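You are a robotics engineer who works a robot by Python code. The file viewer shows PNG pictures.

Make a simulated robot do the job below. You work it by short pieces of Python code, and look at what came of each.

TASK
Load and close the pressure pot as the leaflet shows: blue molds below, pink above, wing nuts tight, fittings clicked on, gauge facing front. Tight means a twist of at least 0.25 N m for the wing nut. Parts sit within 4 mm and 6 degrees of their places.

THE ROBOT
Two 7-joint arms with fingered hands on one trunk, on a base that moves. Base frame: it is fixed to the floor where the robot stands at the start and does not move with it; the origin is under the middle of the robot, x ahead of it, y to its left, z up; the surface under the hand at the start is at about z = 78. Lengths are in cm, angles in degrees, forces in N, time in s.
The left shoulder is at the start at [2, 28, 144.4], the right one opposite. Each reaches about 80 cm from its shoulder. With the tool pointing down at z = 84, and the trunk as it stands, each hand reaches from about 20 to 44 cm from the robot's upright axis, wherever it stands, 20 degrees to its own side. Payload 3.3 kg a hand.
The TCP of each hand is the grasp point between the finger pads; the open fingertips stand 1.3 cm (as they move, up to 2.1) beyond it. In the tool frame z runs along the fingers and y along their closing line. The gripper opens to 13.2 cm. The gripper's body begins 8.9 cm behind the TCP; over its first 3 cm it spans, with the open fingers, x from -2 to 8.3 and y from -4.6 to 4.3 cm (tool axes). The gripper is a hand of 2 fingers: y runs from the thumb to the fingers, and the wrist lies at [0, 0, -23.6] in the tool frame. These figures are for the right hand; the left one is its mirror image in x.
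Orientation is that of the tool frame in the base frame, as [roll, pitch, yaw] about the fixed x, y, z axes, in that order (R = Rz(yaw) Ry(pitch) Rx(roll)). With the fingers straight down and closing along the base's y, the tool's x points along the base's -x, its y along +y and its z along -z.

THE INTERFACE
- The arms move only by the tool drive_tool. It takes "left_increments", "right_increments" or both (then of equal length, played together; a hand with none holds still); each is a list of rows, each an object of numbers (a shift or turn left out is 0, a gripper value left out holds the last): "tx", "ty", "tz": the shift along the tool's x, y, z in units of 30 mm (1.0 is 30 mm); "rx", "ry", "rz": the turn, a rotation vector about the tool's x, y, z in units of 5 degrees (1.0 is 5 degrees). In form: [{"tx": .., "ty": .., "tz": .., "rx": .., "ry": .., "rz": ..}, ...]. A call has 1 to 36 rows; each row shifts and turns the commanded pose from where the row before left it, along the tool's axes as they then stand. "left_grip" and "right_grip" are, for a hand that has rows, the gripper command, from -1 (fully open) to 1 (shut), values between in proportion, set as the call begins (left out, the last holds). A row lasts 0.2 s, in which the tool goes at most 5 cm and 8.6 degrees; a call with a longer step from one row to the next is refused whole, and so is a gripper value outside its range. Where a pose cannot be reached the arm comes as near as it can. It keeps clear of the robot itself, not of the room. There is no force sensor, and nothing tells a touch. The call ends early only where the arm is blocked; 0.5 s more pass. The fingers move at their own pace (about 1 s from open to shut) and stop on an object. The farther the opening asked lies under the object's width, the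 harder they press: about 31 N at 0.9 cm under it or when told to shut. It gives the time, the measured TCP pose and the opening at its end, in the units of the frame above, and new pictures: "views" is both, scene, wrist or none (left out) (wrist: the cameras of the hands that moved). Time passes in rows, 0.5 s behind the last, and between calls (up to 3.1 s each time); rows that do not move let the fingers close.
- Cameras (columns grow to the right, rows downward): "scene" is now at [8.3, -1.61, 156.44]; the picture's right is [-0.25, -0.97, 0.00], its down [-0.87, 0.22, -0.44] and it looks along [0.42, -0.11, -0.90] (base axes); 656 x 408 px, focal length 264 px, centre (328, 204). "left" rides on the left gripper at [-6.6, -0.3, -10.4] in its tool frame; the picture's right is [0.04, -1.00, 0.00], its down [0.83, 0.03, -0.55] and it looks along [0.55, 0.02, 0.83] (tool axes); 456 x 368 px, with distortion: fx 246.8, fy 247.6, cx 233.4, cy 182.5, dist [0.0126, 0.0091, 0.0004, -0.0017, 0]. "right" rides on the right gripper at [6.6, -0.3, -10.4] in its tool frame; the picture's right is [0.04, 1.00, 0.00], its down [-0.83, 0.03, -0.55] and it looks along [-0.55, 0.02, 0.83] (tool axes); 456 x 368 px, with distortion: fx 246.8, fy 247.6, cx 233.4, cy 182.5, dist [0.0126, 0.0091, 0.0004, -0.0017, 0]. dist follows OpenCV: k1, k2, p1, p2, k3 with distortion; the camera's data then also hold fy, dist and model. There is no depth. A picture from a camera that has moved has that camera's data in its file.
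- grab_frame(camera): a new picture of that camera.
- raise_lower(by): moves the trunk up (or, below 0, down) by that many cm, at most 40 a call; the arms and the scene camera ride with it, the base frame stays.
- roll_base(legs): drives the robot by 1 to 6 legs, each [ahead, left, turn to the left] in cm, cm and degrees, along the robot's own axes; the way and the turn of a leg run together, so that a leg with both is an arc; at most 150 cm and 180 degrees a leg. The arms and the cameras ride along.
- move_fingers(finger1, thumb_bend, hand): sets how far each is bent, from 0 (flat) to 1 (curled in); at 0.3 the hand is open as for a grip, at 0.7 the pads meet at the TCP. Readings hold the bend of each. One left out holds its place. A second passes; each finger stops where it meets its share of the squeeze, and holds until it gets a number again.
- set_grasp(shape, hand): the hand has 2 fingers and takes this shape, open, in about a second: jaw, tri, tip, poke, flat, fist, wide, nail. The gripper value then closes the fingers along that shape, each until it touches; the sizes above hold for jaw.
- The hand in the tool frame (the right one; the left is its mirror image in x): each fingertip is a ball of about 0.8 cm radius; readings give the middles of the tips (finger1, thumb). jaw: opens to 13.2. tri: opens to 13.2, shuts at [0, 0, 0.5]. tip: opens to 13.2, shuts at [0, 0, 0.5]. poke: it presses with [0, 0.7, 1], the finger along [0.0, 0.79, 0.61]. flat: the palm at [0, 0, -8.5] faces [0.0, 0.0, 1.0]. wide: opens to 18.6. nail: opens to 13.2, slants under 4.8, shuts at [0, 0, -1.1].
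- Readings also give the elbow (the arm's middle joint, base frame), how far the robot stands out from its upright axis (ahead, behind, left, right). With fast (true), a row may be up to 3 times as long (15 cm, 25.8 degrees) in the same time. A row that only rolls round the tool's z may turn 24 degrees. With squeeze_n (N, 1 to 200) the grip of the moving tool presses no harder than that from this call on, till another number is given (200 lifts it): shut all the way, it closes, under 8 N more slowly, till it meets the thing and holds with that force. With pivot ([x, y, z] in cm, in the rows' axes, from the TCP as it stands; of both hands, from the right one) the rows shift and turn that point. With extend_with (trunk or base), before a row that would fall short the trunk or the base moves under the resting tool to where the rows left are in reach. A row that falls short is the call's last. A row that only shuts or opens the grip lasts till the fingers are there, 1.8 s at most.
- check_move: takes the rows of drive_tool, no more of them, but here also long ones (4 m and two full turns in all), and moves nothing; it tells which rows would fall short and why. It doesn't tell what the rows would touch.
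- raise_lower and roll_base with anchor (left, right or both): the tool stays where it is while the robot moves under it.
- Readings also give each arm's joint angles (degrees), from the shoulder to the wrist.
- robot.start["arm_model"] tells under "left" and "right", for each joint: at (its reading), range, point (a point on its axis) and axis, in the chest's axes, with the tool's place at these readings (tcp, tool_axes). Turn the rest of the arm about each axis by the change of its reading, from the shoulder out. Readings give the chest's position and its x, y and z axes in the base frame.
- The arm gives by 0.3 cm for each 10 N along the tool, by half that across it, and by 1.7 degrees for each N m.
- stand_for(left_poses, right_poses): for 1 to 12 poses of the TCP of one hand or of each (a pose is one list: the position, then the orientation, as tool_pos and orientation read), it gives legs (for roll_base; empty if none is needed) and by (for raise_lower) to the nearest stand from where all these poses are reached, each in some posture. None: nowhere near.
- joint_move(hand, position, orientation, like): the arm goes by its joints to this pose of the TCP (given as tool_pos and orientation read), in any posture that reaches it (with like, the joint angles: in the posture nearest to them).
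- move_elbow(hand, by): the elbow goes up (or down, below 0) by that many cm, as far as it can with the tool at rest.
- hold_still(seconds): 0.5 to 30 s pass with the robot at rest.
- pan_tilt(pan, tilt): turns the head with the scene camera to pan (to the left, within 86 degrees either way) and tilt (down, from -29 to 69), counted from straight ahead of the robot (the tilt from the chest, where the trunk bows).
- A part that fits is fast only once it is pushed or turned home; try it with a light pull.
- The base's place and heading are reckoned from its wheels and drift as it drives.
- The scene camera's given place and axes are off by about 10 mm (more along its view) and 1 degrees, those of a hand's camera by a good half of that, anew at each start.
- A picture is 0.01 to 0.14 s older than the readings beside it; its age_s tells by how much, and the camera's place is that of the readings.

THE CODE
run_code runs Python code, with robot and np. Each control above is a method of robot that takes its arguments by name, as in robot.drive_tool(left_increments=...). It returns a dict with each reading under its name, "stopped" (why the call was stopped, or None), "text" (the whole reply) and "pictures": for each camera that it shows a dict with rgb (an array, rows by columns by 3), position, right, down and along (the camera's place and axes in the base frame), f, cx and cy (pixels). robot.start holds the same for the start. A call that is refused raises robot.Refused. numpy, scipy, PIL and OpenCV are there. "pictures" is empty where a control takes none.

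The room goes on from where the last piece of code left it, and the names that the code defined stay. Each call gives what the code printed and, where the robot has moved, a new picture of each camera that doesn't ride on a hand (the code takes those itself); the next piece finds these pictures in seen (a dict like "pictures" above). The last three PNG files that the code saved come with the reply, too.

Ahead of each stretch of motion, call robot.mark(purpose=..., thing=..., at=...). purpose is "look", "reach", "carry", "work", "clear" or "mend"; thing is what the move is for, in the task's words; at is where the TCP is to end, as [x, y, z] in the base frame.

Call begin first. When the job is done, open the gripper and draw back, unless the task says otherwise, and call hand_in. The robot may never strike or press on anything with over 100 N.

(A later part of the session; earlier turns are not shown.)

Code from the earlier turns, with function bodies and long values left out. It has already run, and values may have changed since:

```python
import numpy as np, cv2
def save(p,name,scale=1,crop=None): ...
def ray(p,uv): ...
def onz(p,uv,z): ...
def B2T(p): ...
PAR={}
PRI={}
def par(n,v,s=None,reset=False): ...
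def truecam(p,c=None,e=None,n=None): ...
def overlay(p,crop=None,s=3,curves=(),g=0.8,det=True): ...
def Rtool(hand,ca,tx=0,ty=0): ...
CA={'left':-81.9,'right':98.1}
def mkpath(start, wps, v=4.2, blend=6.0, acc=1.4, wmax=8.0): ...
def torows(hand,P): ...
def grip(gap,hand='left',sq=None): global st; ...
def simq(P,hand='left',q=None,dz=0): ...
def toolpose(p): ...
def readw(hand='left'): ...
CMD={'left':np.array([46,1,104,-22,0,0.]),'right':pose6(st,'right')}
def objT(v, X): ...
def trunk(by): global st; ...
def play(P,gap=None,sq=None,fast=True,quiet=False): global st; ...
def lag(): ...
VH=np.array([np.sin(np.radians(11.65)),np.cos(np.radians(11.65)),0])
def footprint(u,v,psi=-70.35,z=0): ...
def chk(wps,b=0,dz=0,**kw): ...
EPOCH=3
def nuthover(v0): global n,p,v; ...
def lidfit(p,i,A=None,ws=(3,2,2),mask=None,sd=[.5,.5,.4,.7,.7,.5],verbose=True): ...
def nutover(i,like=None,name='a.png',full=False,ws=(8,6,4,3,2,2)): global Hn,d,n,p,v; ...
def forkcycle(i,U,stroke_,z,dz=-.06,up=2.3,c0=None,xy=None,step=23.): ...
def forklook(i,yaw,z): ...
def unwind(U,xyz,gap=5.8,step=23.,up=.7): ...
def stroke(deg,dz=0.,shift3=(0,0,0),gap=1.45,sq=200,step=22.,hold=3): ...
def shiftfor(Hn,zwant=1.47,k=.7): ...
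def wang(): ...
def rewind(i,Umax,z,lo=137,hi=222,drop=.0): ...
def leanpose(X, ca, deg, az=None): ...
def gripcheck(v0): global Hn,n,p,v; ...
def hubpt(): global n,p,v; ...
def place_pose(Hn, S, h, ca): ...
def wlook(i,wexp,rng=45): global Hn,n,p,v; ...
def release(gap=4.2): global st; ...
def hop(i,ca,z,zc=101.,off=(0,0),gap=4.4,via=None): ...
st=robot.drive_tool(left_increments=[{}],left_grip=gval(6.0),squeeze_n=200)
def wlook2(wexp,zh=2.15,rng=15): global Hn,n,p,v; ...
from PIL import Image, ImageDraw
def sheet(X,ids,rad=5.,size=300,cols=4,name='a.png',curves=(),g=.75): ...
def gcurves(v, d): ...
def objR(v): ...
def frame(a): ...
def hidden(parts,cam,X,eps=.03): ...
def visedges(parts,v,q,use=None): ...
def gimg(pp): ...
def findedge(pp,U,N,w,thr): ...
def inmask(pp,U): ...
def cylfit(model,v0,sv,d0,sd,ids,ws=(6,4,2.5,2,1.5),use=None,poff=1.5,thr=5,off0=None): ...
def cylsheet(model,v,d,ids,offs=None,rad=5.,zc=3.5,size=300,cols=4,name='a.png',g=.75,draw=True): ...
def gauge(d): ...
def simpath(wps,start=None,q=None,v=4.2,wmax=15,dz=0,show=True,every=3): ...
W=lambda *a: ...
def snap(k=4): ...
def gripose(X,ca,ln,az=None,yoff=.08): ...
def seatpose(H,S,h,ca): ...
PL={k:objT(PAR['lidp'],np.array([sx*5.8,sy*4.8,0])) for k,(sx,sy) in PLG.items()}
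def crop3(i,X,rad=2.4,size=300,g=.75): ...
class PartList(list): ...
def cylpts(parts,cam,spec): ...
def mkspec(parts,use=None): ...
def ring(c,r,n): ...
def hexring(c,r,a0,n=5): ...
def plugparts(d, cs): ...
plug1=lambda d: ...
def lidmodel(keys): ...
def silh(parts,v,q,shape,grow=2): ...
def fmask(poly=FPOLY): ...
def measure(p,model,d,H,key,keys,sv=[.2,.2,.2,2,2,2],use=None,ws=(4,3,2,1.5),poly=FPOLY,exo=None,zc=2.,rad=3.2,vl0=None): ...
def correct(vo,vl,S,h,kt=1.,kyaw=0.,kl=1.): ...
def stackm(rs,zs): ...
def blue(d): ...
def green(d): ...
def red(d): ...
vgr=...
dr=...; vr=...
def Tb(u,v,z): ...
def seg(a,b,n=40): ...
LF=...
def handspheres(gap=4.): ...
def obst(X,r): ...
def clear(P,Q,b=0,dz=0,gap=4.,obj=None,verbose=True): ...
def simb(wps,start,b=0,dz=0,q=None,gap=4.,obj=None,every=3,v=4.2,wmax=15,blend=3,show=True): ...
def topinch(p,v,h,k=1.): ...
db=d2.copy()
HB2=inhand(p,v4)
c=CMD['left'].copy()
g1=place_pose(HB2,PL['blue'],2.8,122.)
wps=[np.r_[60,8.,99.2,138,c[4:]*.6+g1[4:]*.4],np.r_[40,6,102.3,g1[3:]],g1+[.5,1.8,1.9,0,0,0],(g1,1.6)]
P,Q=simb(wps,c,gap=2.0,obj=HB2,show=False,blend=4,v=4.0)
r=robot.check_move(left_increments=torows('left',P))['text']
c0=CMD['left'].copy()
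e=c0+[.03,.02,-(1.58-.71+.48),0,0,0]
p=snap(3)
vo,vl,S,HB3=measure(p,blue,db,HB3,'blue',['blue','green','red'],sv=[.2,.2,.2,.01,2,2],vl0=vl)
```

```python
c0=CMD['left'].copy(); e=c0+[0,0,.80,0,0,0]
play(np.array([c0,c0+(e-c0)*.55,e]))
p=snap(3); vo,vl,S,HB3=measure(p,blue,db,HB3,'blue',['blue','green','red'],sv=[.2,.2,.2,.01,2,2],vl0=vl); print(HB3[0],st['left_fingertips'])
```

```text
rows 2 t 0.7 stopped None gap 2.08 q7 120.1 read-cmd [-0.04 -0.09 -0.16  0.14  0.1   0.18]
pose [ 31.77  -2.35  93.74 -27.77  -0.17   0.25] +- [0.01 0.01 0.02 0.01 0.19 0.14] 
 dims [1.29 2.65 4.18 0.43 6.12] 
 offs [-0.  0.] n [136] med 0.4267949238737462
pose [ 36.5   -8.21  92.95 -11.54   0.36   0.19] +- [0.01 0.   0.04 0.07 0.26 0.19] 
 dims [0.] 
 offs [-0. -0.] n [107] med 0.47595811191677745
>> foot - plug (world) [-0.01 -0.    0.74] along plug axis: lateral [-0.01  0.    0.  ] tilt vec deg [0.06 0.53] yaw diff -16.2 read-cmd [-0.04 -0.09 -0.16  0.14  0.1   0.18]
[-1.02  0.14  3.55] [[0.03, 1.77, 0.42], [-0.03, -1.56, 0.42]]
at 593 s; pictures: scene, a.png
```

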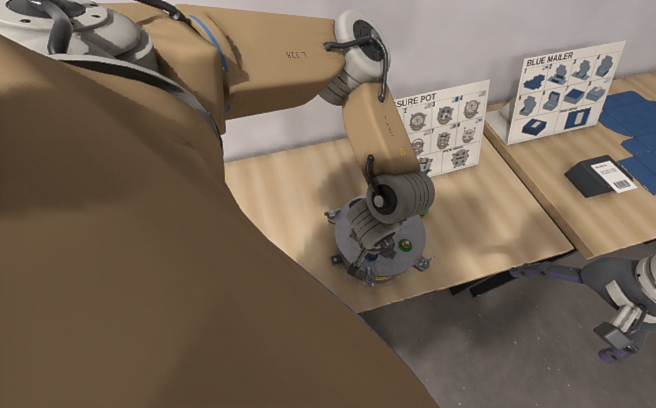

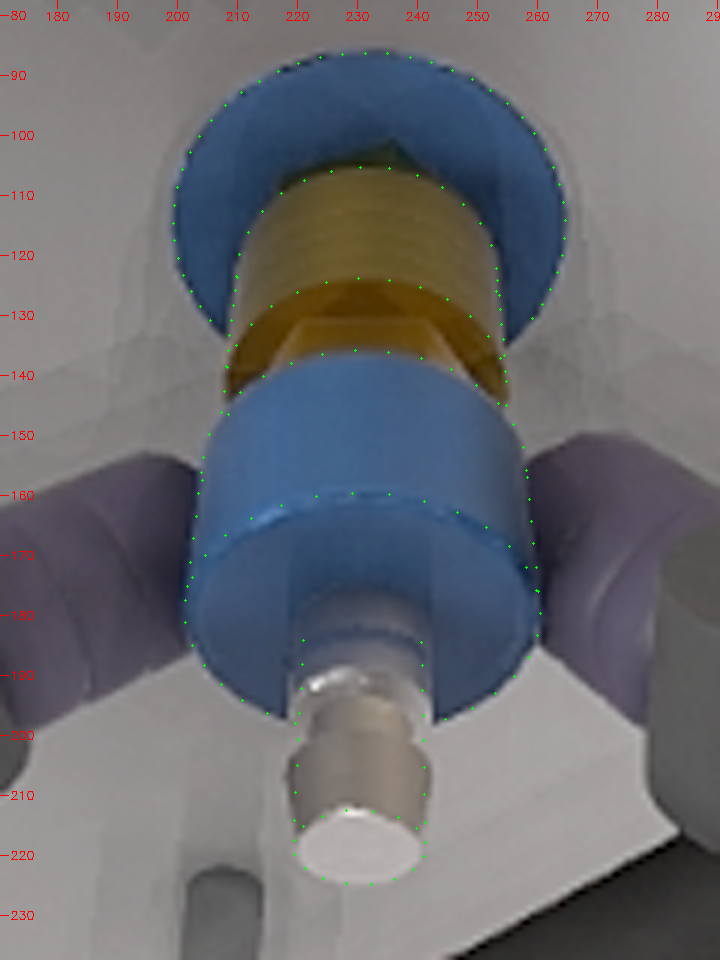

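```python
robot.mark(purpose='clear',thing='blue fitting',at=[31.5,-1.5,103.])
grip(4.4,sq=200)
OPOLY=[(0,368),(0,250),(20,215),(110,165),(188,148),(190,368),(280,368),(280,146),(350,160),(456,205),(456,368)]
p=snap(3); vo,vl,S,_=measure(p,blue,db,HB3,'blue',['blue','green','red'],sv=[.3,.3,.3,.01,2,2],vl0=vl,poly=OPOLY)
DONE=[('blue',6.15,1.3)]
c=CMD['left'].copy()
for b,dz,ca,ln,cap in((-20,-14,20,15,-60),(-24,-12,20,15,-60),(-24,-12,170,15,170)):
    print('b',b,'dz',dz,'ca',ca)
    gg=gripose(objT(vgr,np.array([0,0,3.9])),ca,ln); pg=gripose(PL['green']+[0,0,.7+3.9],cap,ln)
    s=np.r_[c[:3]+b*VH+[0,0,6.5],c[3:]]; pre=gg+np.r_[-Rtool('left',*gg[3:])[:,2]*3.,0,0,0]; up=pre-[0,0,dz,0,0,0]
    q0=simq(mkpath(c,[c+[0,0,6.5,0,0,0]]))[-1,4:11]
    P1,Q1=simb([np.r_[up[:2],104,up[3:]],up],s,b=b,q=q0,gap=4.8)
    P2,Q2=simb([gg],pre,b=b,dz=dz,q=Q1[-1,4:11],gap=4.8)
    s=gg-[0,0,dz,0,0,0]
    P3,Q3=simb([np.r_[36,-25,102,(ca+cap)/2,(gg[4:]+pg[4:])/2],pg+[0,-2,4,0,0,0],pg+[0,0,2.3,0,0,0],pg],s,b=b,q=Q2[-1,4:11],gap=2.6)
```

```text
t=593.7 left [ 31.98  -2.23  97.53 122.2  -13.02  -6.35] gap 4.48 tips [[-0.05, 2.99, 0.52], [-0.03, -2.94, 0.46]] q [73.9, 14.6, -122.4, 110.1, -66.7, -40.4, 120.4] elbow [45.95, 0.01, 136.88] chest z 146.42 
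pose [ 31.66  -2.33  93.84 -27.75  -0.07   0.2 ] +- [0.01 0.01 0.02 0.01 0.19 0.14] 
 dims [1.29 2.65 4.18 0.43 6.12] 
 offs [-0. -0.] n [137] med 0.4972310612397929
pose [ 36.39  -8.19  93.08 -11.53   0.17   0.1 ] +- [0.01 0.   0.01 0.06 0.08 0.11] 
 dims [-0.] 
 offs [-0. -0.] n [131] med 0.4509614785161638
>> foot - plug (world) [-0.01 -0.    0.73] along plug axis: lateral [-0.01 -0.    0.  ] tilt vec deg [0.1  0.24] yaw diff -16.2 read-cmd [-0.12 -0.07  0.01  0.23  0.05  0.24]
b -20 dz -14 ca 20
[[  28.  -22.  104.  122.   83.   15. -119.  121.  -76.  -33.  132.    0.   42.  -21.  142.]
 [  31.  -24.  104.   98.   86.   28. -119.  120.  -63.  -30.   88.    0.   48.  -18.  143.]
 [  36.  -27.  104.   58.   90.   42. -124.  110.  -48.  -14.   22.    0.   54.  -14.  145.]
 [  41.  -30.  102.   21.   91.   44. -131.   92.  -36.    7.  -30.    0.   55.  -13.  145.]
 [  41.  -30.   99.   20.   85.   42. -132.   86.  -33.    7.  -32.    0.   54.  -13.  143.]]
   clear: [('hand-nut', 3.9, 11)]
[[  41.  -30.   85.   20.   85.   42. -132.   86.  -33.    7.  -32.    0.   54.  -13.  129.]
 [  40.  -30.   82.   20.   80.   39. -131.   81.  -30.    8.  -33.    0.   53.  -14.  127.]]
   clear: [('hand-nut', 0.1, 0), ('hand-table', 2.9, 3), ('hand-pot', 2.9, 0)]
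[[  40.  -30.   96.   20.   80.   39. -131.   81.  -30.    8.  -33.    0.   53.  -14.  141.]
 [  38.  -27.  100.   -3.   89.   36. -136.   92.  -35.    6.  -46.    0.   52.  -16.  144.]
 [  33.  -19.  102.  -42.   95.   30. -141.  110.  -38.    2.  -67.    0.   49.  -18.  147.]
 [  30.  -12.   99.  -60.   88.   24. -143.  115.  -36.   -7.  -77.    0.   47.  -19.  144.]
 [  30.  -12.   98.  -60.   87.   24. -143.  114.  -35.   -7.  -78.    0.   47.  -19.  143.]]
   clear: [('hand-bar', 1.8, 10), ('hand-nut', 1.9, 10), ('hand-pot', 3.7, 10)]
b -24 dz -12 ca 20
[[  27.  -26.  104.  122.   83.   15. -119.  121.  -76.  -33.  132.    0.   41.  -25.  142.]
 [  31.  -27.  104.   97.   86.   30. -120.  122.  -63.  -31.   86.    0.   48.  -22.  143.]
 [  36.  -28.  104.   54.   90.   47. -124.  114.  -47.  -15.   16.    0.   55.  -16.  145.]
 [  41.  -30.  101.   20.   87.   51. -131.   97.  -35.    2.  -34.    0.   56.  -14.  144.]
 [  41.  -30.   97.   20.   81.   48. -131.   91.  -31.    2.  -36.    0.   55.  -15.  142.]]
   clear: [('hand-nut', 2.8, 11)]
[[  41.  -30.   85.   20.   81.   48. -131.   91.  -31.    2.  -36.    0.   55.  -15.  130.]
 [  40.  -30.   82.   20.   76.   44. -131.   86.  -27.    2.  -36.    0.   54.  -16.  127.]]
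   clear: [('hand-nut', 0.1, 0), ('hand-table', 2.9, 3), ('hand-pot', 2.9, 0)]
[[  40.  -30.   94.   20.   76.   44. -131.   86.  -27.    2.  -36.    0.   54.  -16.  139.]
 [  38.  -27.   99.   -3.   87.   43. -135.   99.  -35.   -0.  -49.    0.   54.  -17.  143.]
 [  33.  -19.  102.  -42.   93.   36. -139.  118.  -41.   -5.  -68.    0.   51.  -20.  146.]
 [  30.  -12.   99.  -60.   85.   30. -141.  122.  -39.  -15.  -78.    0.   49.  -21.  142.]
 [  30.  -12.   98.  -60.   83.   29. -141.  120.  -39.  -15.  -79.    0.   48.  -21.  141.]]
   clear: [('hand-bar', 1.8, 10), ('hand-nut', 1.9, 10), ('hand-pot', 3.7, 10)]
b -24 dz -12 ca 170
[[  27.  -26.  104.  122.   83.   15. -119.  121.  -76.  -33.  132.    0.   41.  -25.  142.]
 [  33.  -27.  104.  143.   84.   23. -117.  115.  -75.  -27.  139.    0.   45.  -23.  143.]
 [  39.  -30.  100.  170.   80.   27. -118.   97.  -71.  -22.  144.    0.   47.  -22.  140.]
 [  39.  -30.   97.  170.   76.   26. -120.   92.  -66.  -24.  140.    0.   46.  -22.  139.]]
   clear: [('hand-nut', 2.7, 8)]
[[  39.  -30.   85.  170.   76.   26. -120.   92.  -66.  -24.  140.    0.   46.  -22.  127.]
 [  40.  -30.   82.  170.   72.   25. -121.   85.  -61.  -24.  135.    0.   46.  -21.  125.]]
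   clear: [('hand-nut', 1.2, 0), ('hand-pot', 2.6, 0), ('hand-table', 2.9, 3)]
[[  40.  -30.   94.  170.   72.   25. -121.   85.  -61.  -24.  135.    0.   46.  -21.  137.]
 [  37.  -26.  100.  170.   79.   26. -119.  105.  -74.  -26.  155.    0.   46.  -22.  140.]
 [  31.  -16.  102.  170.   72.   26. -115.  122.  -81.  -31.  169.    3.   46.  -21.  137.]
 [  30.  -12.   98.  170.   59.   25. -114.  118.  -81.  -43.  169.    3.   46.  -18.  131.]]
   clear: [('hand-nut', 2.3, 0), ('hand-blue', 3.6, 9), ('hand-pot', 3.7, 9), ('hand-bar', 3.7, 5)]
at 594 s; pictures: scene, a.png
```

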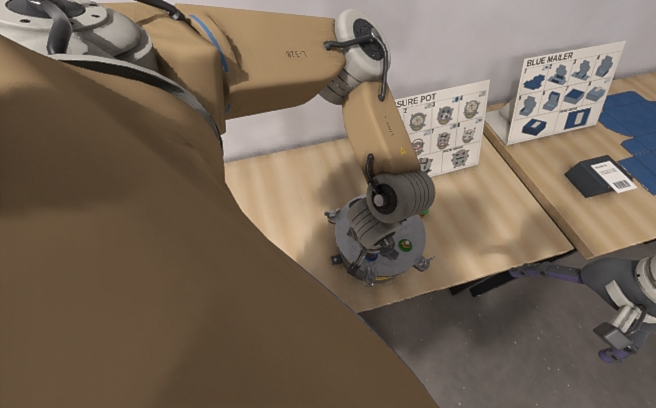

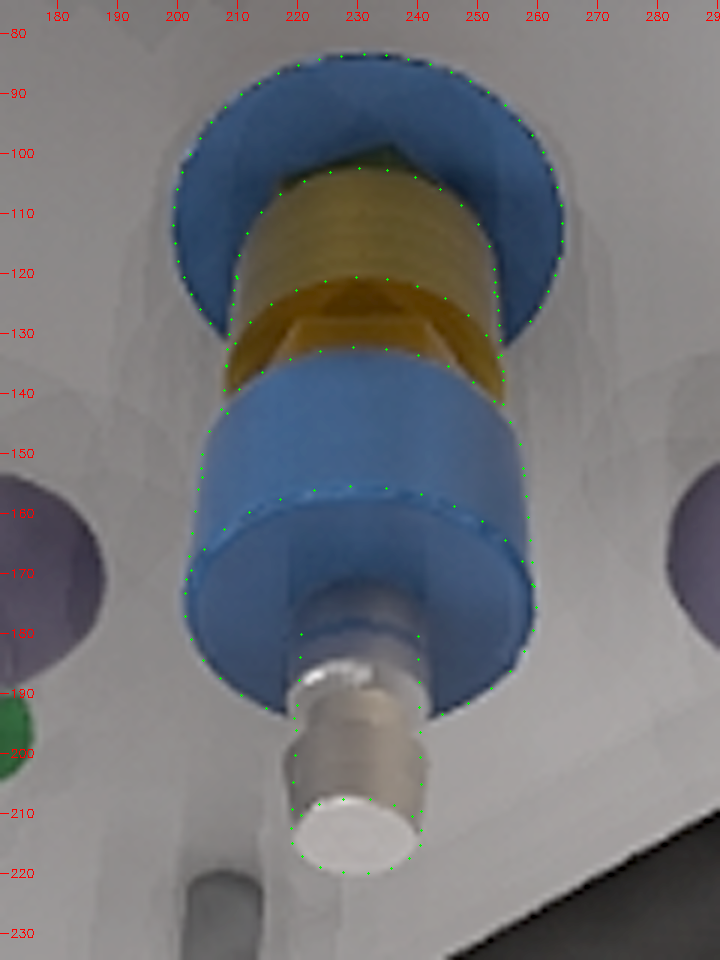

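```python
q0=simq(mkpath(c,[c+[0,0,6.5,0,0,0]]))[-1,4:11]; res_=[]
for b in(-20,-26):
  for dz in(-17,-21):
    for ca in(85,100,115,130):
      for ln in(22,30,38):
        g=gripose(objT(vr,np.array([0,0,3.7])),ca,ln)
        s=np.r_[c[:3]+b*VH+[0,0,6.5+dz],c[3:]]; pre=g+np.r_[-Rtool('left',*g[3:])[:,2]*4.,0,0,0]
        P=mkpath(s,[np.r_[Tb(70,3,104+dz),g[3:]],pre,g],v=12,blend=2,wmax=40); Ps=P.copy(); Ps[:,:3]-=b*VH; Q=simq(Ps,q=q0,dz=dz)
        o=clear(P[-3:],Q[-3:],b,dz,3.8,verbose=False)
        sw=np.array([g+[0,0,k,0,0,0] for k in np.arange(0,-dz+1,2.)]); os=min(obst(w[:3]+handspheres(3.8)[:,:3]@Rtool('left',*w[3:]).T,handspheres(3.8)[:,3])['leaf'].min() for w in sw)
        print(b,dz,ca,ln,'err %.1f'%Q[-1,11],np.round(Q[-1,4:11]),'elbow',np.round(B2T(Q[-1,13:16]+b*VH)),{k[0][0]+'-'+k[1]:round(float(v_[0]),1) for k,v_ in o.items() if v_[0]<7 and k[1]!='table'},'sweep %.1f'%os)
```

```text
-20 -17 85 22 err 2.4 [  58.   47. -133.   12.    0.   47.   16.] elbow [ 55.   4. 117.] {'h-leaf': 2.9, 'h-wall': 0.4, 'a-leaf': 0.7, 'a-wall': 3.9} sweep 2.2
-20 -17 85 30 err 2.1 [  53.   49. -118.   12.    0.   45.    6.] elbow [ 56.   5. 116.] {'h-leaf': 4.5, 'h-wall': 0.5, 'a-leaf': 2.8, 'a-wall': 3.8} sweep 2.2
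-20 -17 85 38 err 2.0 [  47.   50. -101.   12.    0.   45.   -3.] elbow [ 55.   6. 115.] {'h-leaf': 6.8, 'h-wall': 0.6, 'a-leaf': 5.1, 'a-wall': 3.9} sweep 2.2
-20 -17 100 22 err 1.2 [  59.   45. -137.   12.    0.   42.   33.] elbow [ 55.   3. 116.] {'h-leaf': 0.7, 'h-wall': 1.2, 'a-leaf': -0.4, 'a-wall': 5.0} sweep 0.7
-20 -17 100 30 err 0.4 [  53.   47. -121.   12.   -0.   39.   22.] elbow [ 55.   4. 116.] {'h-leaf': 2.0, 'h-wall': 1.5, 'a-leaf': 1.7, 'a-wall': 5.8} sweep 1.3
-20 -17 100 38 err 0.0 [  48.   51. -111.   17.    8.   33.   19.] elbow [ 56.   7. 115.] {'h-leaf': 4.2, 'h-wall': 1.7, 'a-leaf': 4.1, 'a-wall': 6.6} sweep 0.9
-20 -17 115 22 err 0.3 [  60.   43. -144.   12.   -0.   38.   52.] elbow [ 55.   2. 116.] {'h-leaf': -1.8, 'h-wall': 2.3, 'a-leaf': -1.9, 'a-wall': 6.7} sweep -1.7
-20 -17 115 30 err 0.0 [  63.   54. -122.   35.  -10.   18.   29.] elbow [ 57.   5. 120.] {'h-leaf': -0.6, 'h-wall': 2.7, 'a-leaf': -0.6} sweep -1.2
-20 -17 115 38 err 0.0 [  61.   59. -126.   44.    4.    7.   33.] elbow [ 58.   8. 120.] {'h-leaf': 1.3, 'h-wall': 2.9, 'a-leaf': 1.3} sweep -1.0
-20 -17 130 22 err 0.0 [  64.   42. -133.   16.  -19.   30.   49.] elbow [ 55.   1. 118.] {'h-leaf': -4.1, 'h-wall': 3.4, 'a-leaf': -4.2} sweep -3.7
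-20 -17 130 30 err 0.0 [  67.   54. -124.   42.  -17.    5.   43.] elbow [ 58.   5. 121.] {'h-leaf': -3.3, 'h-wall': 3.6, 'a-leaf': -3.3} sweep -3.7
-20 -17 130 38 err 0.0 [  67.   57. -128.   53.   -6.   -7.   45.] elbow [ 58.   6. 121.] {'h-leaf': -1.8, 'h-wall': 3.6, 'a-leaf': -1.5} sweep -3.3
-20 -21 85 22 err 1.2 [  64.   48. -138.   12.    0.   52.   17.] elbow [ 56.   3. 114.] {'h-leaf': 2.9, 'h-wall': 0.4, 'a-leaf': 0.4, 'a-wall': 2.5} sweep 2.0
-20 -21 85 30 err 0.8 [  59.   51. -123.   12.    0.   50.    9.] elbow [ 56.   5. 114.] {'h-leaf': 4.5, 'h-wall': 0.5, 'a-leaf': 2.7, 'a-wall': 2.8} sweep 1.9
-20 -21 85 38 err 0.7 [  52.   53. -107.   12.    0.   50.   -0.] elbow [ 56.   6. 113.] {'h-leaf': 6.8, 'h-wall': 0.6, 'a-leaf': 5.2, 'a-wall': 3.2} sweep 1.9
-20 -21 100 22 err 0.0 [  65.   47. -139.   12.   -4.   47.   30.] elbow [ 56.   3. 114.] {'h-leaf': 0.7, 'h-wall': 1.2, 'a-leaf': -0.8, 'a-wall': 4.5} sweep 0.7
-20 -21 100 30 err 0.0 [  67.   59. -120.   34.  -13.   29.   10.] elbow [ 58.   7. 118.] {'h-leaf': 2.0, 'h-wall': 1.5, 'a-leaf': 2.0, 'a-wall': 5.6} sweep 1.3
-20 -21 100 38 err 0.0 [  64.   64. -122.   43.    3.   23.   16.] elbow [ 59.   9. 118.] {'h-leaf': 4.2, 'h-wall': 1.7, 'a-leaf': 4.2, 'a-wall': 6.6} sweep 0.9
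-20 -21 115 22 err 0.0 [  72.   51. -123.   29.  -28.   27.   21.] elbow [ 57.   3. 118.] {'h-leaf': -1.8, 'h-wall': 2.3, 'a-leaf': -1.8, 'a-wall': 6.5} sweep -1.7
-20 -21 115 30 err 0.0 [  73.   62. -121.   48.  -18.   12.   23.] elbow [ 59.   8. 119.] {'h-leaf': -0.6, 'h-wall': 2.7, 'a-leaf': -0.6} sweep -1.2
-20 -21 115 38 err 0.0 [  71.   66. -125.   57.   -4.    4.   26.] elbow [ 59.  10. 119.] {'h-leaf': 1.3, 'h-wall': 2.9, 'a-leaf': 1.3} sweep -1.0
-20 -21 130 22 err 0.0 [  75.   52. -123.   35.  -33.   17.   35.] elbow [ 57.   3. 119.] {'h-leaf': -4.1, 'h-wall': 3.4, 'a-leaf': -4.2} sweep -3.7
-20 -21 130 30 err 0.0 [  76.   60. -122.   53.  -24.    1.   38.] elbow [ 59.   7. 120.] {'h-leaf': -3.3, 'h-wall': 3.6, 'a-leaf': -3.3} sweep -3.7
-20 -21 130 38 err 0.0 [  75.   64. -127.   63.  -12.  -10.   40.] elbow [ 59.   9. 120.] {'h-leaf': -1.8, 'h-wall': 3.6, 'a-leaf': -1.5} sweep -3.3
-26 -17 85 22 err 1.2 [  54.   52. -127.   12.    0.   50.    9.] elbow [ 56.   0. 116.] {'h-leaf': 2.9, 'h-wall': 0.4, 'a-leaf': -0.1, 'a-wall': 2.5} sweep 2.2
-26 -17 85 30 err 1.1 [  47.   54. -110.   12.    0.   49.    0.] elbow [ 56.   2. 116.] {'h-leaf': 4.5, 'h-wall': 0.5, 'a-leaf': 2.1, 'a-wall': 2.8} sweep 2.2
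-26 -17 85 38 err 1.2 [ 40.  55. -93.  12.   0.  50.  -9.] elbow [ 56.   3. 115.] {'h-leaf': 6.8, 'h-wall': 0.6, 'a-leaf': 4.5, 'a-wall': 3.2} sweep 2.2
-26 -17 100 22 err 0.0 [  56.   52. -124.   15.   -8.   43.   16.] elbow [ 56.  -0. 117.] {'h-leaf': 0.7, 'h-wall': 1.2, 'a-leaf': -1.1, 'a-wall': 4.4} sweep 0.7
-26 -17 100 30 err 0.0 [  55.   61. -120.   33.    1.   31.   16.] elbow [ 58.   4. 119.] {'h-leaf': 2.0, 'h-wall': 1.5, 'a-leaf': 1.5, 'a-wall': 5.6} sweep 1.3
-26 -17 100 38 err 0.0 [  48.   62. -122.   33.   21.   26.   26.] elbow [ 58.   5. 118.] {'h-leaf': 4.2, 'h-wall': 1.7, 'a-leaf': 3.9, 'a-wall': 6.6} sweep 0.9
-26 -17 115 22 err 0.0 [  64.   59. -121.   36.  -19.   24.   22.] elbow [ 58.   1. 121.] {'h-leaf': -1.8, 'h-wall': 2.3, 'a-leaf': -1.8, 'a-wall': 6.5} sweep -1.7
-26 -17 115 30 err 0.0 [  64.   65. -124.   49.   -5.   13.   27.] elbow [ 59.   4. 122.] {'h-leaf': -0.6, 'h-wall': 2.7, 'a-leaf': -0.6} sweep -1.2
-26 -17 115 38 err 0.0 [  61.   67. -130.   53.   10.    5.   31.] elbow [ 59.   6. 121.] {'h-leaf': 1.3, 'h-wall': 2.9, 'a-leaf': 1.3} sweep -1.0
-26 -17 130 22 err 0.0 [  68.   59. -122.   42.  -23.   14.   37.] elbow [ 58.   1. 122.] {'h-leaf': -4.2, 'h-wall': 3.4, 'a-leaf': -4.2} sweep -3.7
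-26 -17 130 30 err 0.0 [  68.   65. -126.   56.  -12.    1.   40.] elbow [ 59.   4. 123.] {'h-leaf': -3.3, 'h-wall': 3.6, 'a-leaf': -3.3} sweep -3.7
-26 -17 130 38 err 0.0 [  67.   67. -131.   62.    0.  -10.   42.] elbow [ 59.   5. 123.] {'h-leaf': -1.8, 'h-wall': 3.6, 'a-leaf': -1.5} sweep -3.3
-26 -21 85 22 err 0.1 [  60.   54. -131.   12.   -1.   55.   10.] elbow [ 57.   0. 114.] {'h-leaf': 2.9, 'h-wall': 0.4, 'a-leaf': 0.2, 'a-wall': 2.2} sweep 2.0
-26 -21 85 30 err 0.0 [  57.   60. -115.   22.   -6.   49.   -3.] elbow [ 58.   3. 115.] {'h-leaf': 4.5, 'h-wall': 0.5, 'a-leaf': 2.6, 'a-wall': 2.5} sweep 1.9
-26 -21 85 38 err 0.0 [  45.   60. -105.   17.   10.   51.    4.] elbow [ 57.   5. 113.] {'h-leaf': 6.8, 'h-wall': 0.6, 'a-leaf': 5.1, 'a-wall': 2.8} sweep 1.9
-26 -21 100 22 err 0.0 [  70.   62. -118.   35.  -26.   32.    0.] elbow [ 59.   2. 119.] {'h-leaf': 0.7, 'h-wall': 1.2, 'a-leaf': -0.5, 'a-wall': 4.4} sweep 0.7
-26 -21 100 30 err 0.0 [  67.   70. -119.   47.  -11.   25.    6.] elbow [ 60.   6. 119.] {'h-leaf': 2.0, 'h-wall': 1.5, 'a-leaf': 1.9, 'a-wall': 5.6} sweep 1.3
-26 -21 100 38 err 0.0 [  63.   72. -125.   51.    9.   22.   15.] elbow [ 59.   8. 119.] {'h-leaf': 4.2, 'h-wall': 1.7, 'a-leaf': 4.2, 'a-wall': 6.6} sweep 0.9
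-26 -21 115 22 err 0.0 [  73.   66. -118.   47.  -29.   18.   15.] elbow [ 59.   3. 120.] {'h-leaf': -1.8, 'h-wall': 2.3, 'a-leaf': -1.8, 'a-wall': 6.5} sweep -1.7
-26 -21 115 30 err 0.0 [  72.   73. -120.   59.  -15.    9.   19.] elbow [ 60.   7. 121.] {'h-leaf': -0.6, 'h-wall': 2.7, 'a-leaf': -0.6} sweep -1.2
-26 -21 115 38 err 0.0 [  69.   75. -125.   65.    0.    3.   22.] elbow [ 60.   9. 121.] {'h-leaf': 1.3, 'h-wall': 2.9, 'a-leaf': 1.3} sweep -1.0
-26 -21 130 22 err 0.0 [  76.   66. -119.   52.  -32.    9.   31.] elbow [ 60.   3. 121.] {'h-leaf': -4.2, 'h-wall': 3.4, 'a-leaf': -4.2} sweep -3.7
-26 -21 130 30 err 0.0 [  76.   72. -122.   65.  -21.   -3.   34.] elbow [ 60.   6. 121.] {'h-leaf': -3.3, 'h-wall': 3.6, 'a-leaf': -3.3} sweep -3.7
-26 -21 130 38 err 0.0 [  74.   74. -127.   72.   -8.  -12.   35.] elbow [ 60.   8. 121.] {'h-leaf': -1.8, 'h-wall': 3.6, 'a-leaf': -1.5} sweep -3.3
at 594 s; pictures: none, as the robot has not moved
```

```python
b=-26; dz=-20; car=106; lnr=42; hr=5.03
gr=gripose(objT(vr,np.array([0,0,hr])),car,lnr); Rg=Rtool('left',*gr[3:]); print(gr,B2T(gr[:3]))
pre1=np.r_[gr[:3]-Rg[:,2]*4.5,gr[3:]]; pre2=np.r_[Tb(76.5,-3,91),gr[3:]]; print(B2T(pre1[:3]))
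c=CMD['left'].copy(); up=np.r_[pre2[:3]-b*VH-[0,0,dz],pre2[3:]]; print(up)
lift=np.r_[c[:3]-Rtool('left',*c[3:])[:,2]*5.,c[3:]]
P1,Q1=simb([lift,np.r_[44,8,108,115,(c[4:]+gr[4:])/2],up],c,gap=4.4,blend=3,every=2)
print(robot.check_move(left_increments=torows('left',P1))['text'])
P2,Q2=simb([pre1,gr],pre2,b=b,dz=dz,q=Q1[-1,4:11],gap=3.8,blend=3,v=3,every=1)
pr=gripose(PL['red']+[0,0,.7+hr],-30,lnr); s=pre2-[0,0,dz,0,0,0]
mid=leanpose(Tb(58,-2,109),30,lnr)
P3,Q3=simb([mid,pr+[2,-1,5,0,0,0],pr+[0,0,2.2,0,0,0],pr],s,b=b,q=Q2[0,4:11],gap=1.6,every=2)
```

```text
[ 77.57 -31.06  83.22 106.   -40.37 -11.58] [ 82.24 -14.75  83.22]
[ 80.84 -12.09  86.56]
[ 79.57   7.08 111.   106.   -40.37 -11.58]
[[  32.   -2.   98.  122.   74.   15. -123.  109.  -66.  -40.  119.    0.   46.    0.  137.]
 [  32.   -1.  101.  122.   78.   14. -121.  118.  -73.  -38.  130.    0.   46.   -1.  139.]
 [  37.    3.  105.  119.   85.   10. -136.  139.  -81.  -50.  156.    0.   44.   -2.  142.]
 [  44.    7.  108.  115.   75.   58. -144.  141.   -5.  -76.   46.    4.   63.   14.  140.]
 [  52.    8.  109.  113.    5.   93.  -78.  141.   21.  -50.   -2.    2.   66.   30.  145.]
 [  60.    8.  109.  111.   18.  105.  -89.  135.   18.  -34.    2.    0.   65.   32.  151.]
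 [  68.    7.  110.  109.   18.  109.  -89.  120.   19.  -16.    6.    0.   65.   32.  153.]
 [  76.    7.  111.  107.   19.  108.  -89.  103.   21.   -0.    9.    0.   65.   32.  152.]
 [  80.    7.  111.  106.   19.  106.  -90.   93.   22.    6.   11.    0.   65.   32.  151.]]
   clear: [('hand-blue', 0.6, 1), ('hand-bar', 1.6, 0), ('hand-pot', 3.1, 0), ('hand-nut', 3.2, 0)]
left hand would fall short: row 5, 6, 7 (row 5: the arm would meet the robot's body; short by 2.4 cm and 2.0 degrees; another posture of the arm reaches the last pose; with extend_with the robot looks for a place from which the rows are in reach)
left fingertips at the last pose, as now bent (base frame): [[76.8, 5.9, 110.6], [82.5, 7.6, 110.7]]
[[ 74. -18.  91. 106.  19. 106. -90.  93.  22.   6.  11.   0.  60.   6. 131.]
 [ 75. -19.  91. 106.  20. 104. -88.  92.  20.   6.  10.   0.  60.   6. 131.]
 [ 75. -21.  90. 106.  21. 100. -84.  88.  15.   6.  10.   0.  61.   5. 129.]
 [ 76. -24.  88. 106.  23.  96. -80.  83.   9.   7.   9.   0.  61.   5. 127.]
 [ 76. -27.  87. 106.  25.  91. -77.  77.   4.   8.   7.   0.  61.   3. 125.]
 [ 77. -29.  86. 106.  28.  85. -76.  70.  -1.  10.   4.   0.  61.   2. 122.]
 [ 77. -30.  84. 106.  31.  79. -76.  63.  -3.  12.   2.   0.  60.   0. 120.]
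 [ 78. -31.  83. 106.  31.  77. -76.  59.  -3.  13.   1.   0.  60.  -1. 119.]]
   clear: [('hand-wall', 2.4, 7), ('hand-leaf', 3.5, 7), ('arm-leaf', 3.9, 7), ('hand-table', 4.0, 7)]
[[ 74. -18. 111. 106.  19. 106. -90.  93.  22.   6.  11.   0.  60.   6. 151.]
 [ 72. -18. 111.  95.  17. 107. -86.  94.  18.  12.   2.   0.  60.   6. 152.]
 [ 66. -16. 110.  72.  10. 108. -79.  95.  12.  26. -16.   0.  60.   5. 153.]
 [ 61. -15. 109.  48.   3. 106. -72.  92.   7.  40. -37.   0.  60.   4. 152.]
 [ 55. -14. 108.  24.  -9. 102. -54.  92.  -9.  47. -63.   0.  61.   3. 150.]
 [ 50. -15. 106.  -0. -52. 109.  -9.  97. -19.  41. -77.   0.  60.  -4. 150.]
 [ 45. -15. 104. -24. -63. 124.  -2. 103. -16.  40. -85.   3.  58. -11. 151.]
 [ 42. -14. 100. -30. -63. 123.  -1. 110. -17.  31. -89.   7.  58. -11. 151.]
 [ 41. -14.  99. -30. -63. 121.  -1. 111. -18.  30. -90.   7.  59. -10. 151.]]
   clear: [('hand-nut', 3.6, 15), ('hand-bar', 3.6, 15), ('hand-gauge', 4.4, 15), ('hand-pot', 4.8, 15)]
at 594 s; pictures: scene
```

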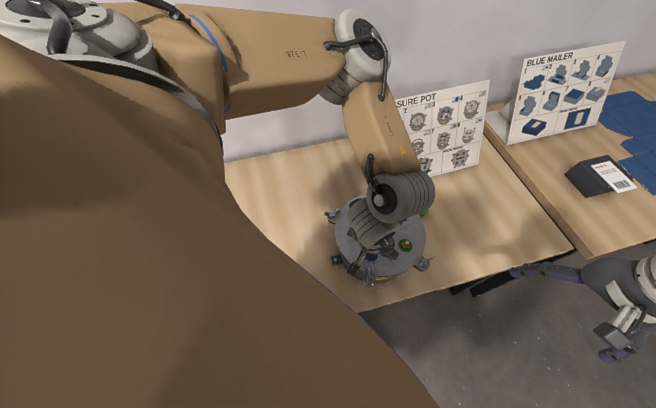

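```python
def dense(P,dl=10,da=45):
    Pd=[P[0]]
    for a,c_ in zip(P[:-1],P[1:]):
        k=int(np.ceil(max(np.linalg.norm(c_[:3]-a[:3])/dl,np.abs(c_[3:]-a[3:]).max()/da,1))); Pd+=[a+(c_-a)*j/k for j in range(1,k+1)]
    return np.array(Pd)
def relp(w,b,dz): return np.r_[w[:3]-b*VH-[0,0,dz],w[3:]]
b=-26; dz=-17; dz2=-3
up=relp(pre2,b,dz); c=CMD['left'].copy()
lift=np.r_[c[:3]+[-.3,.5,4.6],c[3:]]
o1=np.r_[40,3,104,116,-10,-4]; o2=np.r_[58,4,105,111,-16,-5]
P1,Q1=simb([lift,o1,o2,up],c,gap=4.4,blend=3,every=2)
print(robot.check_move(left_increments=torows('left',P1))['text'])
for cap in(-10,-30,-50):
    pr=gripose(PL['red']+[0,0,.7+hr],cap,lnr); mid=leanpose(Tb(60,-2,105),(106+cap)/2,lnr)
    seq=[c,lift,o1,o2,up,relp(pre1,b,dz),relp(gr,b,dz),relp(pre1,b,dz),up,relp(mid,b,dz2),relp(pr+[2,-1,4,0,0,0],b,dz2),relp(pr,b,dz2)]
    D=dense(np.array(seq)); print(cap,len(D),robot.check_move(left_increments=torows('left',D))['text'].split('\n')[0])
```

```text
[[  32.   -2.   98.  122.   74.   15. -123.  109.  -66.  -40.  119.    0.   46.    0.  137.]
 [  32.   -2.  101.  122.   78.   15. -121.  117.  -72.  -38.  127.    0.   46.   -1.  139.]
 [  38.    2.  104.  118.   83.   31. -123.  130.  -70.  -39.  117.    0.   53.    2.  142.]
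 [  46.    3.  104.  114.   85.   55. -124.  134.  -60.  -41.   87.    0.   62.   11.  143.]
 [  53.    4.  105.  112.   86.   77. -124.  129.  -48.  -36.   54.    0.   66.   22.  144.]
 [  61.    4.  105.  110.   87.   94. -124.  122.  -37.  -27.   26.    0.   66.   30.  145.]
 [  69.    6.  107.  108.   86.  106. -125.  112.  -22.  -15.    4.    0.   64.   36.  145.]
 [  76.    7.  108.  107.   88.  110. -130.   98.  -10.    0.   -7.    0.   64.   38.  145.]
 [  80.    7.  108.  106.   90.  109. -134.   90.   -5.    8.   -9.    0.   64.   38.  145.]]
   clear: [('hand-blue', 0.5, 2), ('hand-bar', 1.6, 0), ('hand-pot', 3.1, 0), ('hand-nut', 3.2, 0)]
every row is in reach
left fingertips at the last pose, as now bent (base frame): [[76.8, 5.8, 107.6], [82.6, 7.6, 107.7]]
-10 19 every row is in reach
-30 19 every row is in reach
-50 19 every row is in reach
at 594 s; pictures: scene
```

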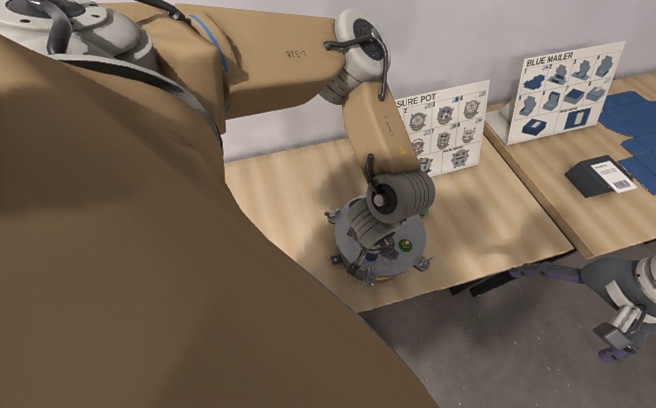

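```python
lift=np.r_[c[:3]+[-.3,.5,5.4],c[3:]]; o1=np.r_[40,3,104.3,116,-10,-4]
P1,Q1=simb([lift,o1,o2,up],c,gap=4.4,blend=2,show=False)
r=robot.check_move(left_increments=torows('left',P1))['text']; assert 'every row' in r,r
robot.mark(purpose='reach',thing='red fitting',at=[float(x) for x in gr[:3]])
play(P1); pa=snap(2); ca_before=CMD['left'][3]; rb=readw()-CMD['left']
st=robot.roll_base(legs=[[9.41*2.6,-3.38*2.6,0]]); print(st['stopped'],st['robot x, y, heading'])
EPOCH+=1; par('ep4',PAR['ep3'].copy(),PRI['ep2'][1],reset=True)
w=readw(); w[3]=ca_before+(w[3]-ca_before+180)%360-180; CMD['left']=w-rb; CA['left']=CMD['left'][3]; print(CMD['left'],B2T(CMD['left'][:3]),EPOCH,PAR['ep4'])
p=snap(3)
save(overlay(p,None,2,g=.8,det=False,curves=LF+[visedges(red(dr),vr,truecam(p))[1]]),'a.png')
```

```text
clear: [('hand-blue', 0.6, 1), ('hand-bar', 1.6, 0), ('hand-pot', 3.1, 0), ('hand-nut', 3.2, 0)]
rows 16 t 4.4 stopped None gap 4.46 q7 -8.2 read-cmd [-0.04  0.14 -0.16  0.14 -0.09  0.31]
None [3.89, -1.2, -81.4]
[ 74.56 -18.63 108.   106.24 -40.49 -11.88] [ 76.79  -3.18 108.  ] 4 [-0.03 -0.08  0.03]
at 601 s; pictures: scene, a.png
```

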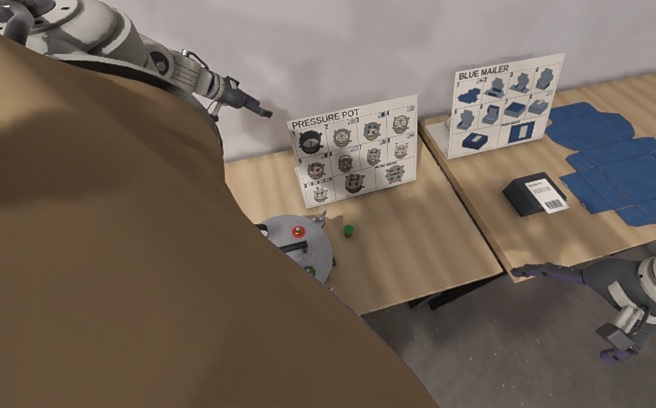

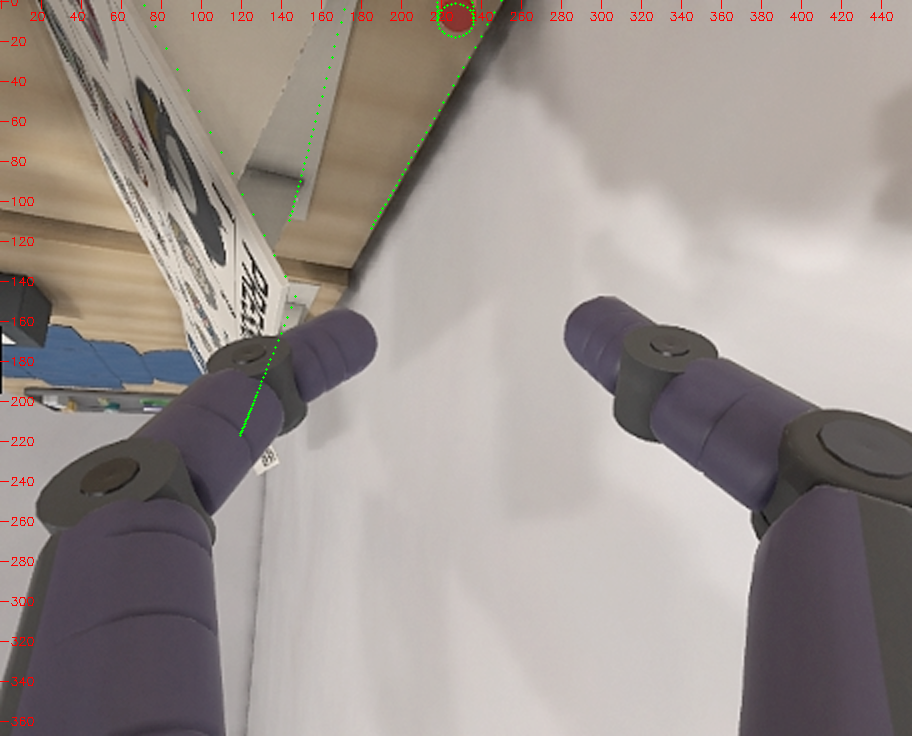

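```python
p_hi=p
q=truecam(p_hi); d=ray(q,np.array([143.,141.])); 
for zz in(104.4,103.5,102.5): print(zz,B2T(onz(q,np.array([143.,141.]),zz)))
print('cam',B2T(q['position']))
ims=[np.array(overlay(pa,None,1.5,g=.8,det=False,curves=LF))]
trunk(-17)
p=snap(3); ims.append(np.array(overlay(p,None,1.5,g=.8,det=False,curves=LF+[visedges(red(dr),vr,truecam(p))[1]])))
Image.fromarray(np.hstack(ims)).save('a.png')
```

```text
104.4 [ 73.09  -8.92 104.4 ]
103.5 [ 73.3  -11.06 103.5 ]
102.5 [ 73.52 -13.44 102.5 ]
cam [ 71.65   6.49 110.87]
t=603.9 left [ 74.47 -18.4   90.8  106.45 -40.57 -11.64] gap 4.46 tips [[-0.05, 2.99, 0.52], [-0.03, -2.94, 0.46]] q [40.2, 102.1, -107.3, 91.0, 19.5, 6.3, 5.9] elbow [60.42, 7.41, 131.48] chest z 129.37 
   trunk moved -16.960000000000008 chest [4.41, -2.32, 129.37] [[0.149, -0.9888, -0.0099], [0.9888, 0.149, -0.0025], [0.0039, -0.0094, 0.9999]] read-cmd [-0.11  0.17 -0.2   0.24 -0.07  0.24] right [0.66, -42.59, 97.66]
at 604 s; pictures: scene, a.png
```

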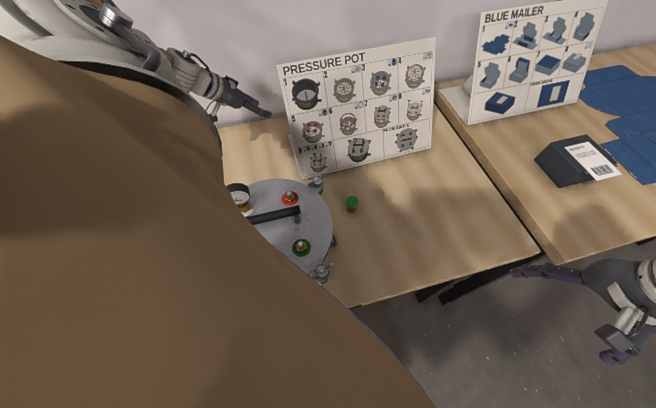

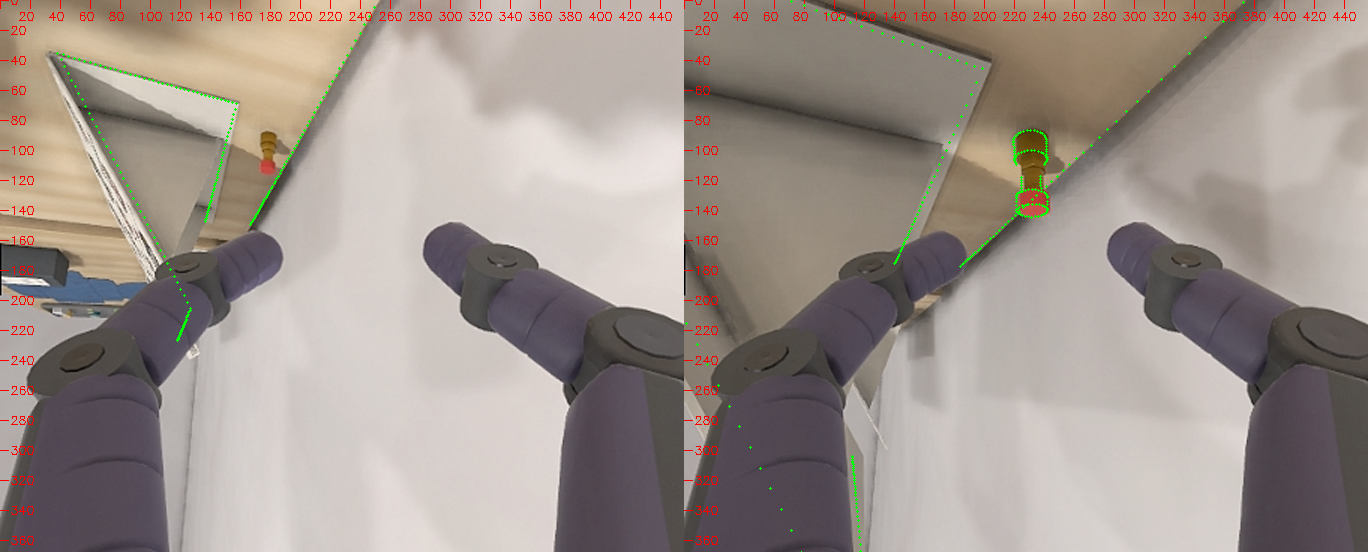

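```python
v1,d1,o1=cylfit(red,vr,[.4,.4,.08,.01,.01,.01],dr,np.array([.03,.08,.08,.03]),[p['id']],ws=(4,3,2,1.5),poff=.01); pr1=p
gr=gripose(objT(v1,np.array([0,0,hr])),car,lnr); P_,R_=toolpose(p); off=CMD['left'][:3]-P_; print('cmd-world',off); gr[:3]+=off
Rg=Rtool('left',*gr[3:]); pre1=np.r_[gr[:3]-Rg[:,2]*5.5,gr[3:]]; pre0=np.r_[gr[:3]-Rg[:,2]*1.9,gr[3:]]
P2,Q2=simb([pre1,(pre0,1.8)],CMD['left'],gap=3.8,blend=3,v=3,every=1)
r=robot.check_move(left_increments=torows('left',P2))['text']; assert 'every row' in r,r
play(P2,gap=3.8)
p=snap(3); v2,d2,o2=cylfit(red,v1,[.3,.3,.06,.01,.01,.01],d1,np.array([.03,.08,.08,.03]),[p['id']],ws=(6,4,2,1.5),poff=.01); pr2=p
P_,R_=toolpose(p); print('pinch point in hand',(objT(v2,np.array([0,0,hr]))-P_)@R_,st['left_fingertips'])
save(overlay(p,None,2,g=.8,det=False,curves=LF+[visedges(red(d2),v2,truecam(p))[1]]),'a.png')
```

```text
pose [ 77.7  -31.22  77.85  -0.    -0.     0.  ] +- [0.03 0.09 0.06 0.01 0.01 0.01] 
 dims [1.08 4.52 5.63 0.69] 
 offs [-0.  0.] n [114] med 0.39067294787158324
cmd-world [ 0.24 -0.09  0.03]
[[  75.  -19.   91.  106.   40.  101. -107.   90.   18.    6.    6.    0.   61.    7.  131.]
 [  75.  -20.   91.  106.   41.  100. -106.   89.   17.    6.    6.    0.   61.    7.  131.]
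 [  75.  -21.   90.  106.   42.   97. -104.   85.   14.    6.    7.    0.   61.    6.  129.]
 [  76.  -24.   89.  106.   43.   92. -102.   80.   11.    7.    7.    0.   61.    4.  128.]
 [  77.  -26.   88.  106.   45.   88. -101.   74.    9.    8.    8.    0.   61.    2.  126.]
 [  77.  -28.   87.  106.   45.   83. -101.   68.    8.    9.    9.    0.   61.    1.  124.]
 [  77.  -29.   85.  106.   44.   79. -101.   63.    8.   11.   10.    0.   61.   -1.  123.]
 [  78.  -30.   85.  106.   44.   77. -101.   59.    9.   12.   10.    0.   60.   -2.  122.]]
   clear: [('hand-wall', 2.6, 7), ('hand-leaf', 4.0, 7), ('arm-leaf', 4.9, 7)]
rows 7 t 1.8 stopped None gap 3.71 q7 10.4 read-cmd [-0.24  0.07 -0.25  0.44 -0.22  0.05]
pose [ 77.73 -31.15  77.87  -0.    -0.     0.  ] +- [0.01 0.04 0.03 0.01 0.01 0.01] 
 dims [1.06 4.48 5.68 0.68] 
 offs [-0. -0.] n [115] med 0.3455909629495448
pinch point in hand [-0.08  0.08  2.13] [[0.0, 2.66, 0.48], [0.08, -2.67, 0.5]]
at 606 s; pictures: scene, a.png
```

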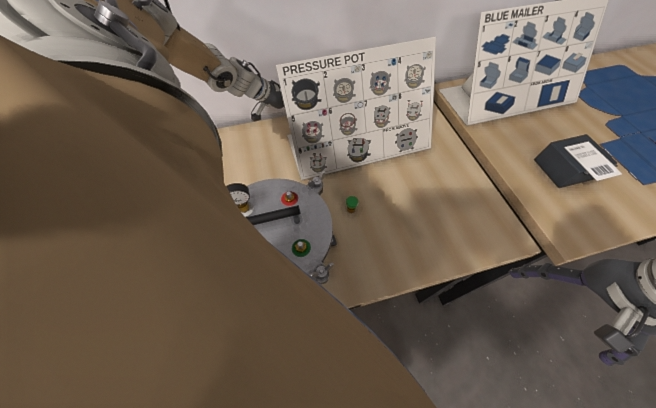

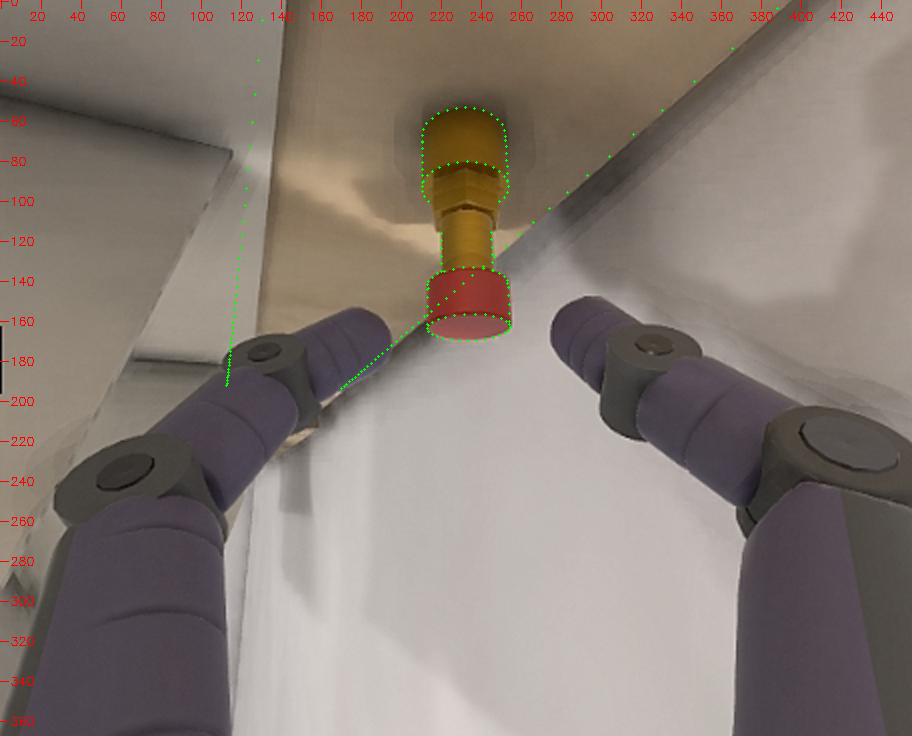

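```python
hr=5.08; c0=CMD['left'].copy(); e=topinch(p,v2,hr)
play(np.array([c0+(e-c0)*f for f in(0,.3,.75,1)]),gap=3.3)
p=snap(3); v3,d3r,o3=cylfit(red,v2,[.3,.3,.1,.01,.01,.01],d2,np.array([.02,.04,.04,.02]),[p['id']],ws=(4,3,2,1.5),poff=.01)
P_,R_=toolpose(p); o=(objT(v3,np.array([0,0,hr]))-P_)@R_; print('pinch point in hand',o,'world offset from ball line',R_@(o-[0,.07,.47]),st['left_fingertips'])
cylsheet(red,v3,d3r,[p['id']],size=900,cols=1,rad=4)
```

```text
rows 3 t 1.8 stopped None gap 3.35 q7 11.2 read-cmd [-0.11  0.25 -0.16  0.48 -0.19 -0.06]
pose [ 77.81 -31.08  77.85  -0.    -0.     0.  ] +- [0.01 0.03 0.02 0.01 0.01 0.01] 
 dims [1.08 4.47 5.66 0.69] 
 offs [ 0. -0.] n [116] med 0.46055035237443176
pinch point in hand [0.03 0.09 0.54] world offset from ball line [ 0.   -0.07 -0.03] [[0.01, 2.39, 0.53], [0.03, -2.59, 0.36]]
at 608 s; pictures: scene, a.png
```

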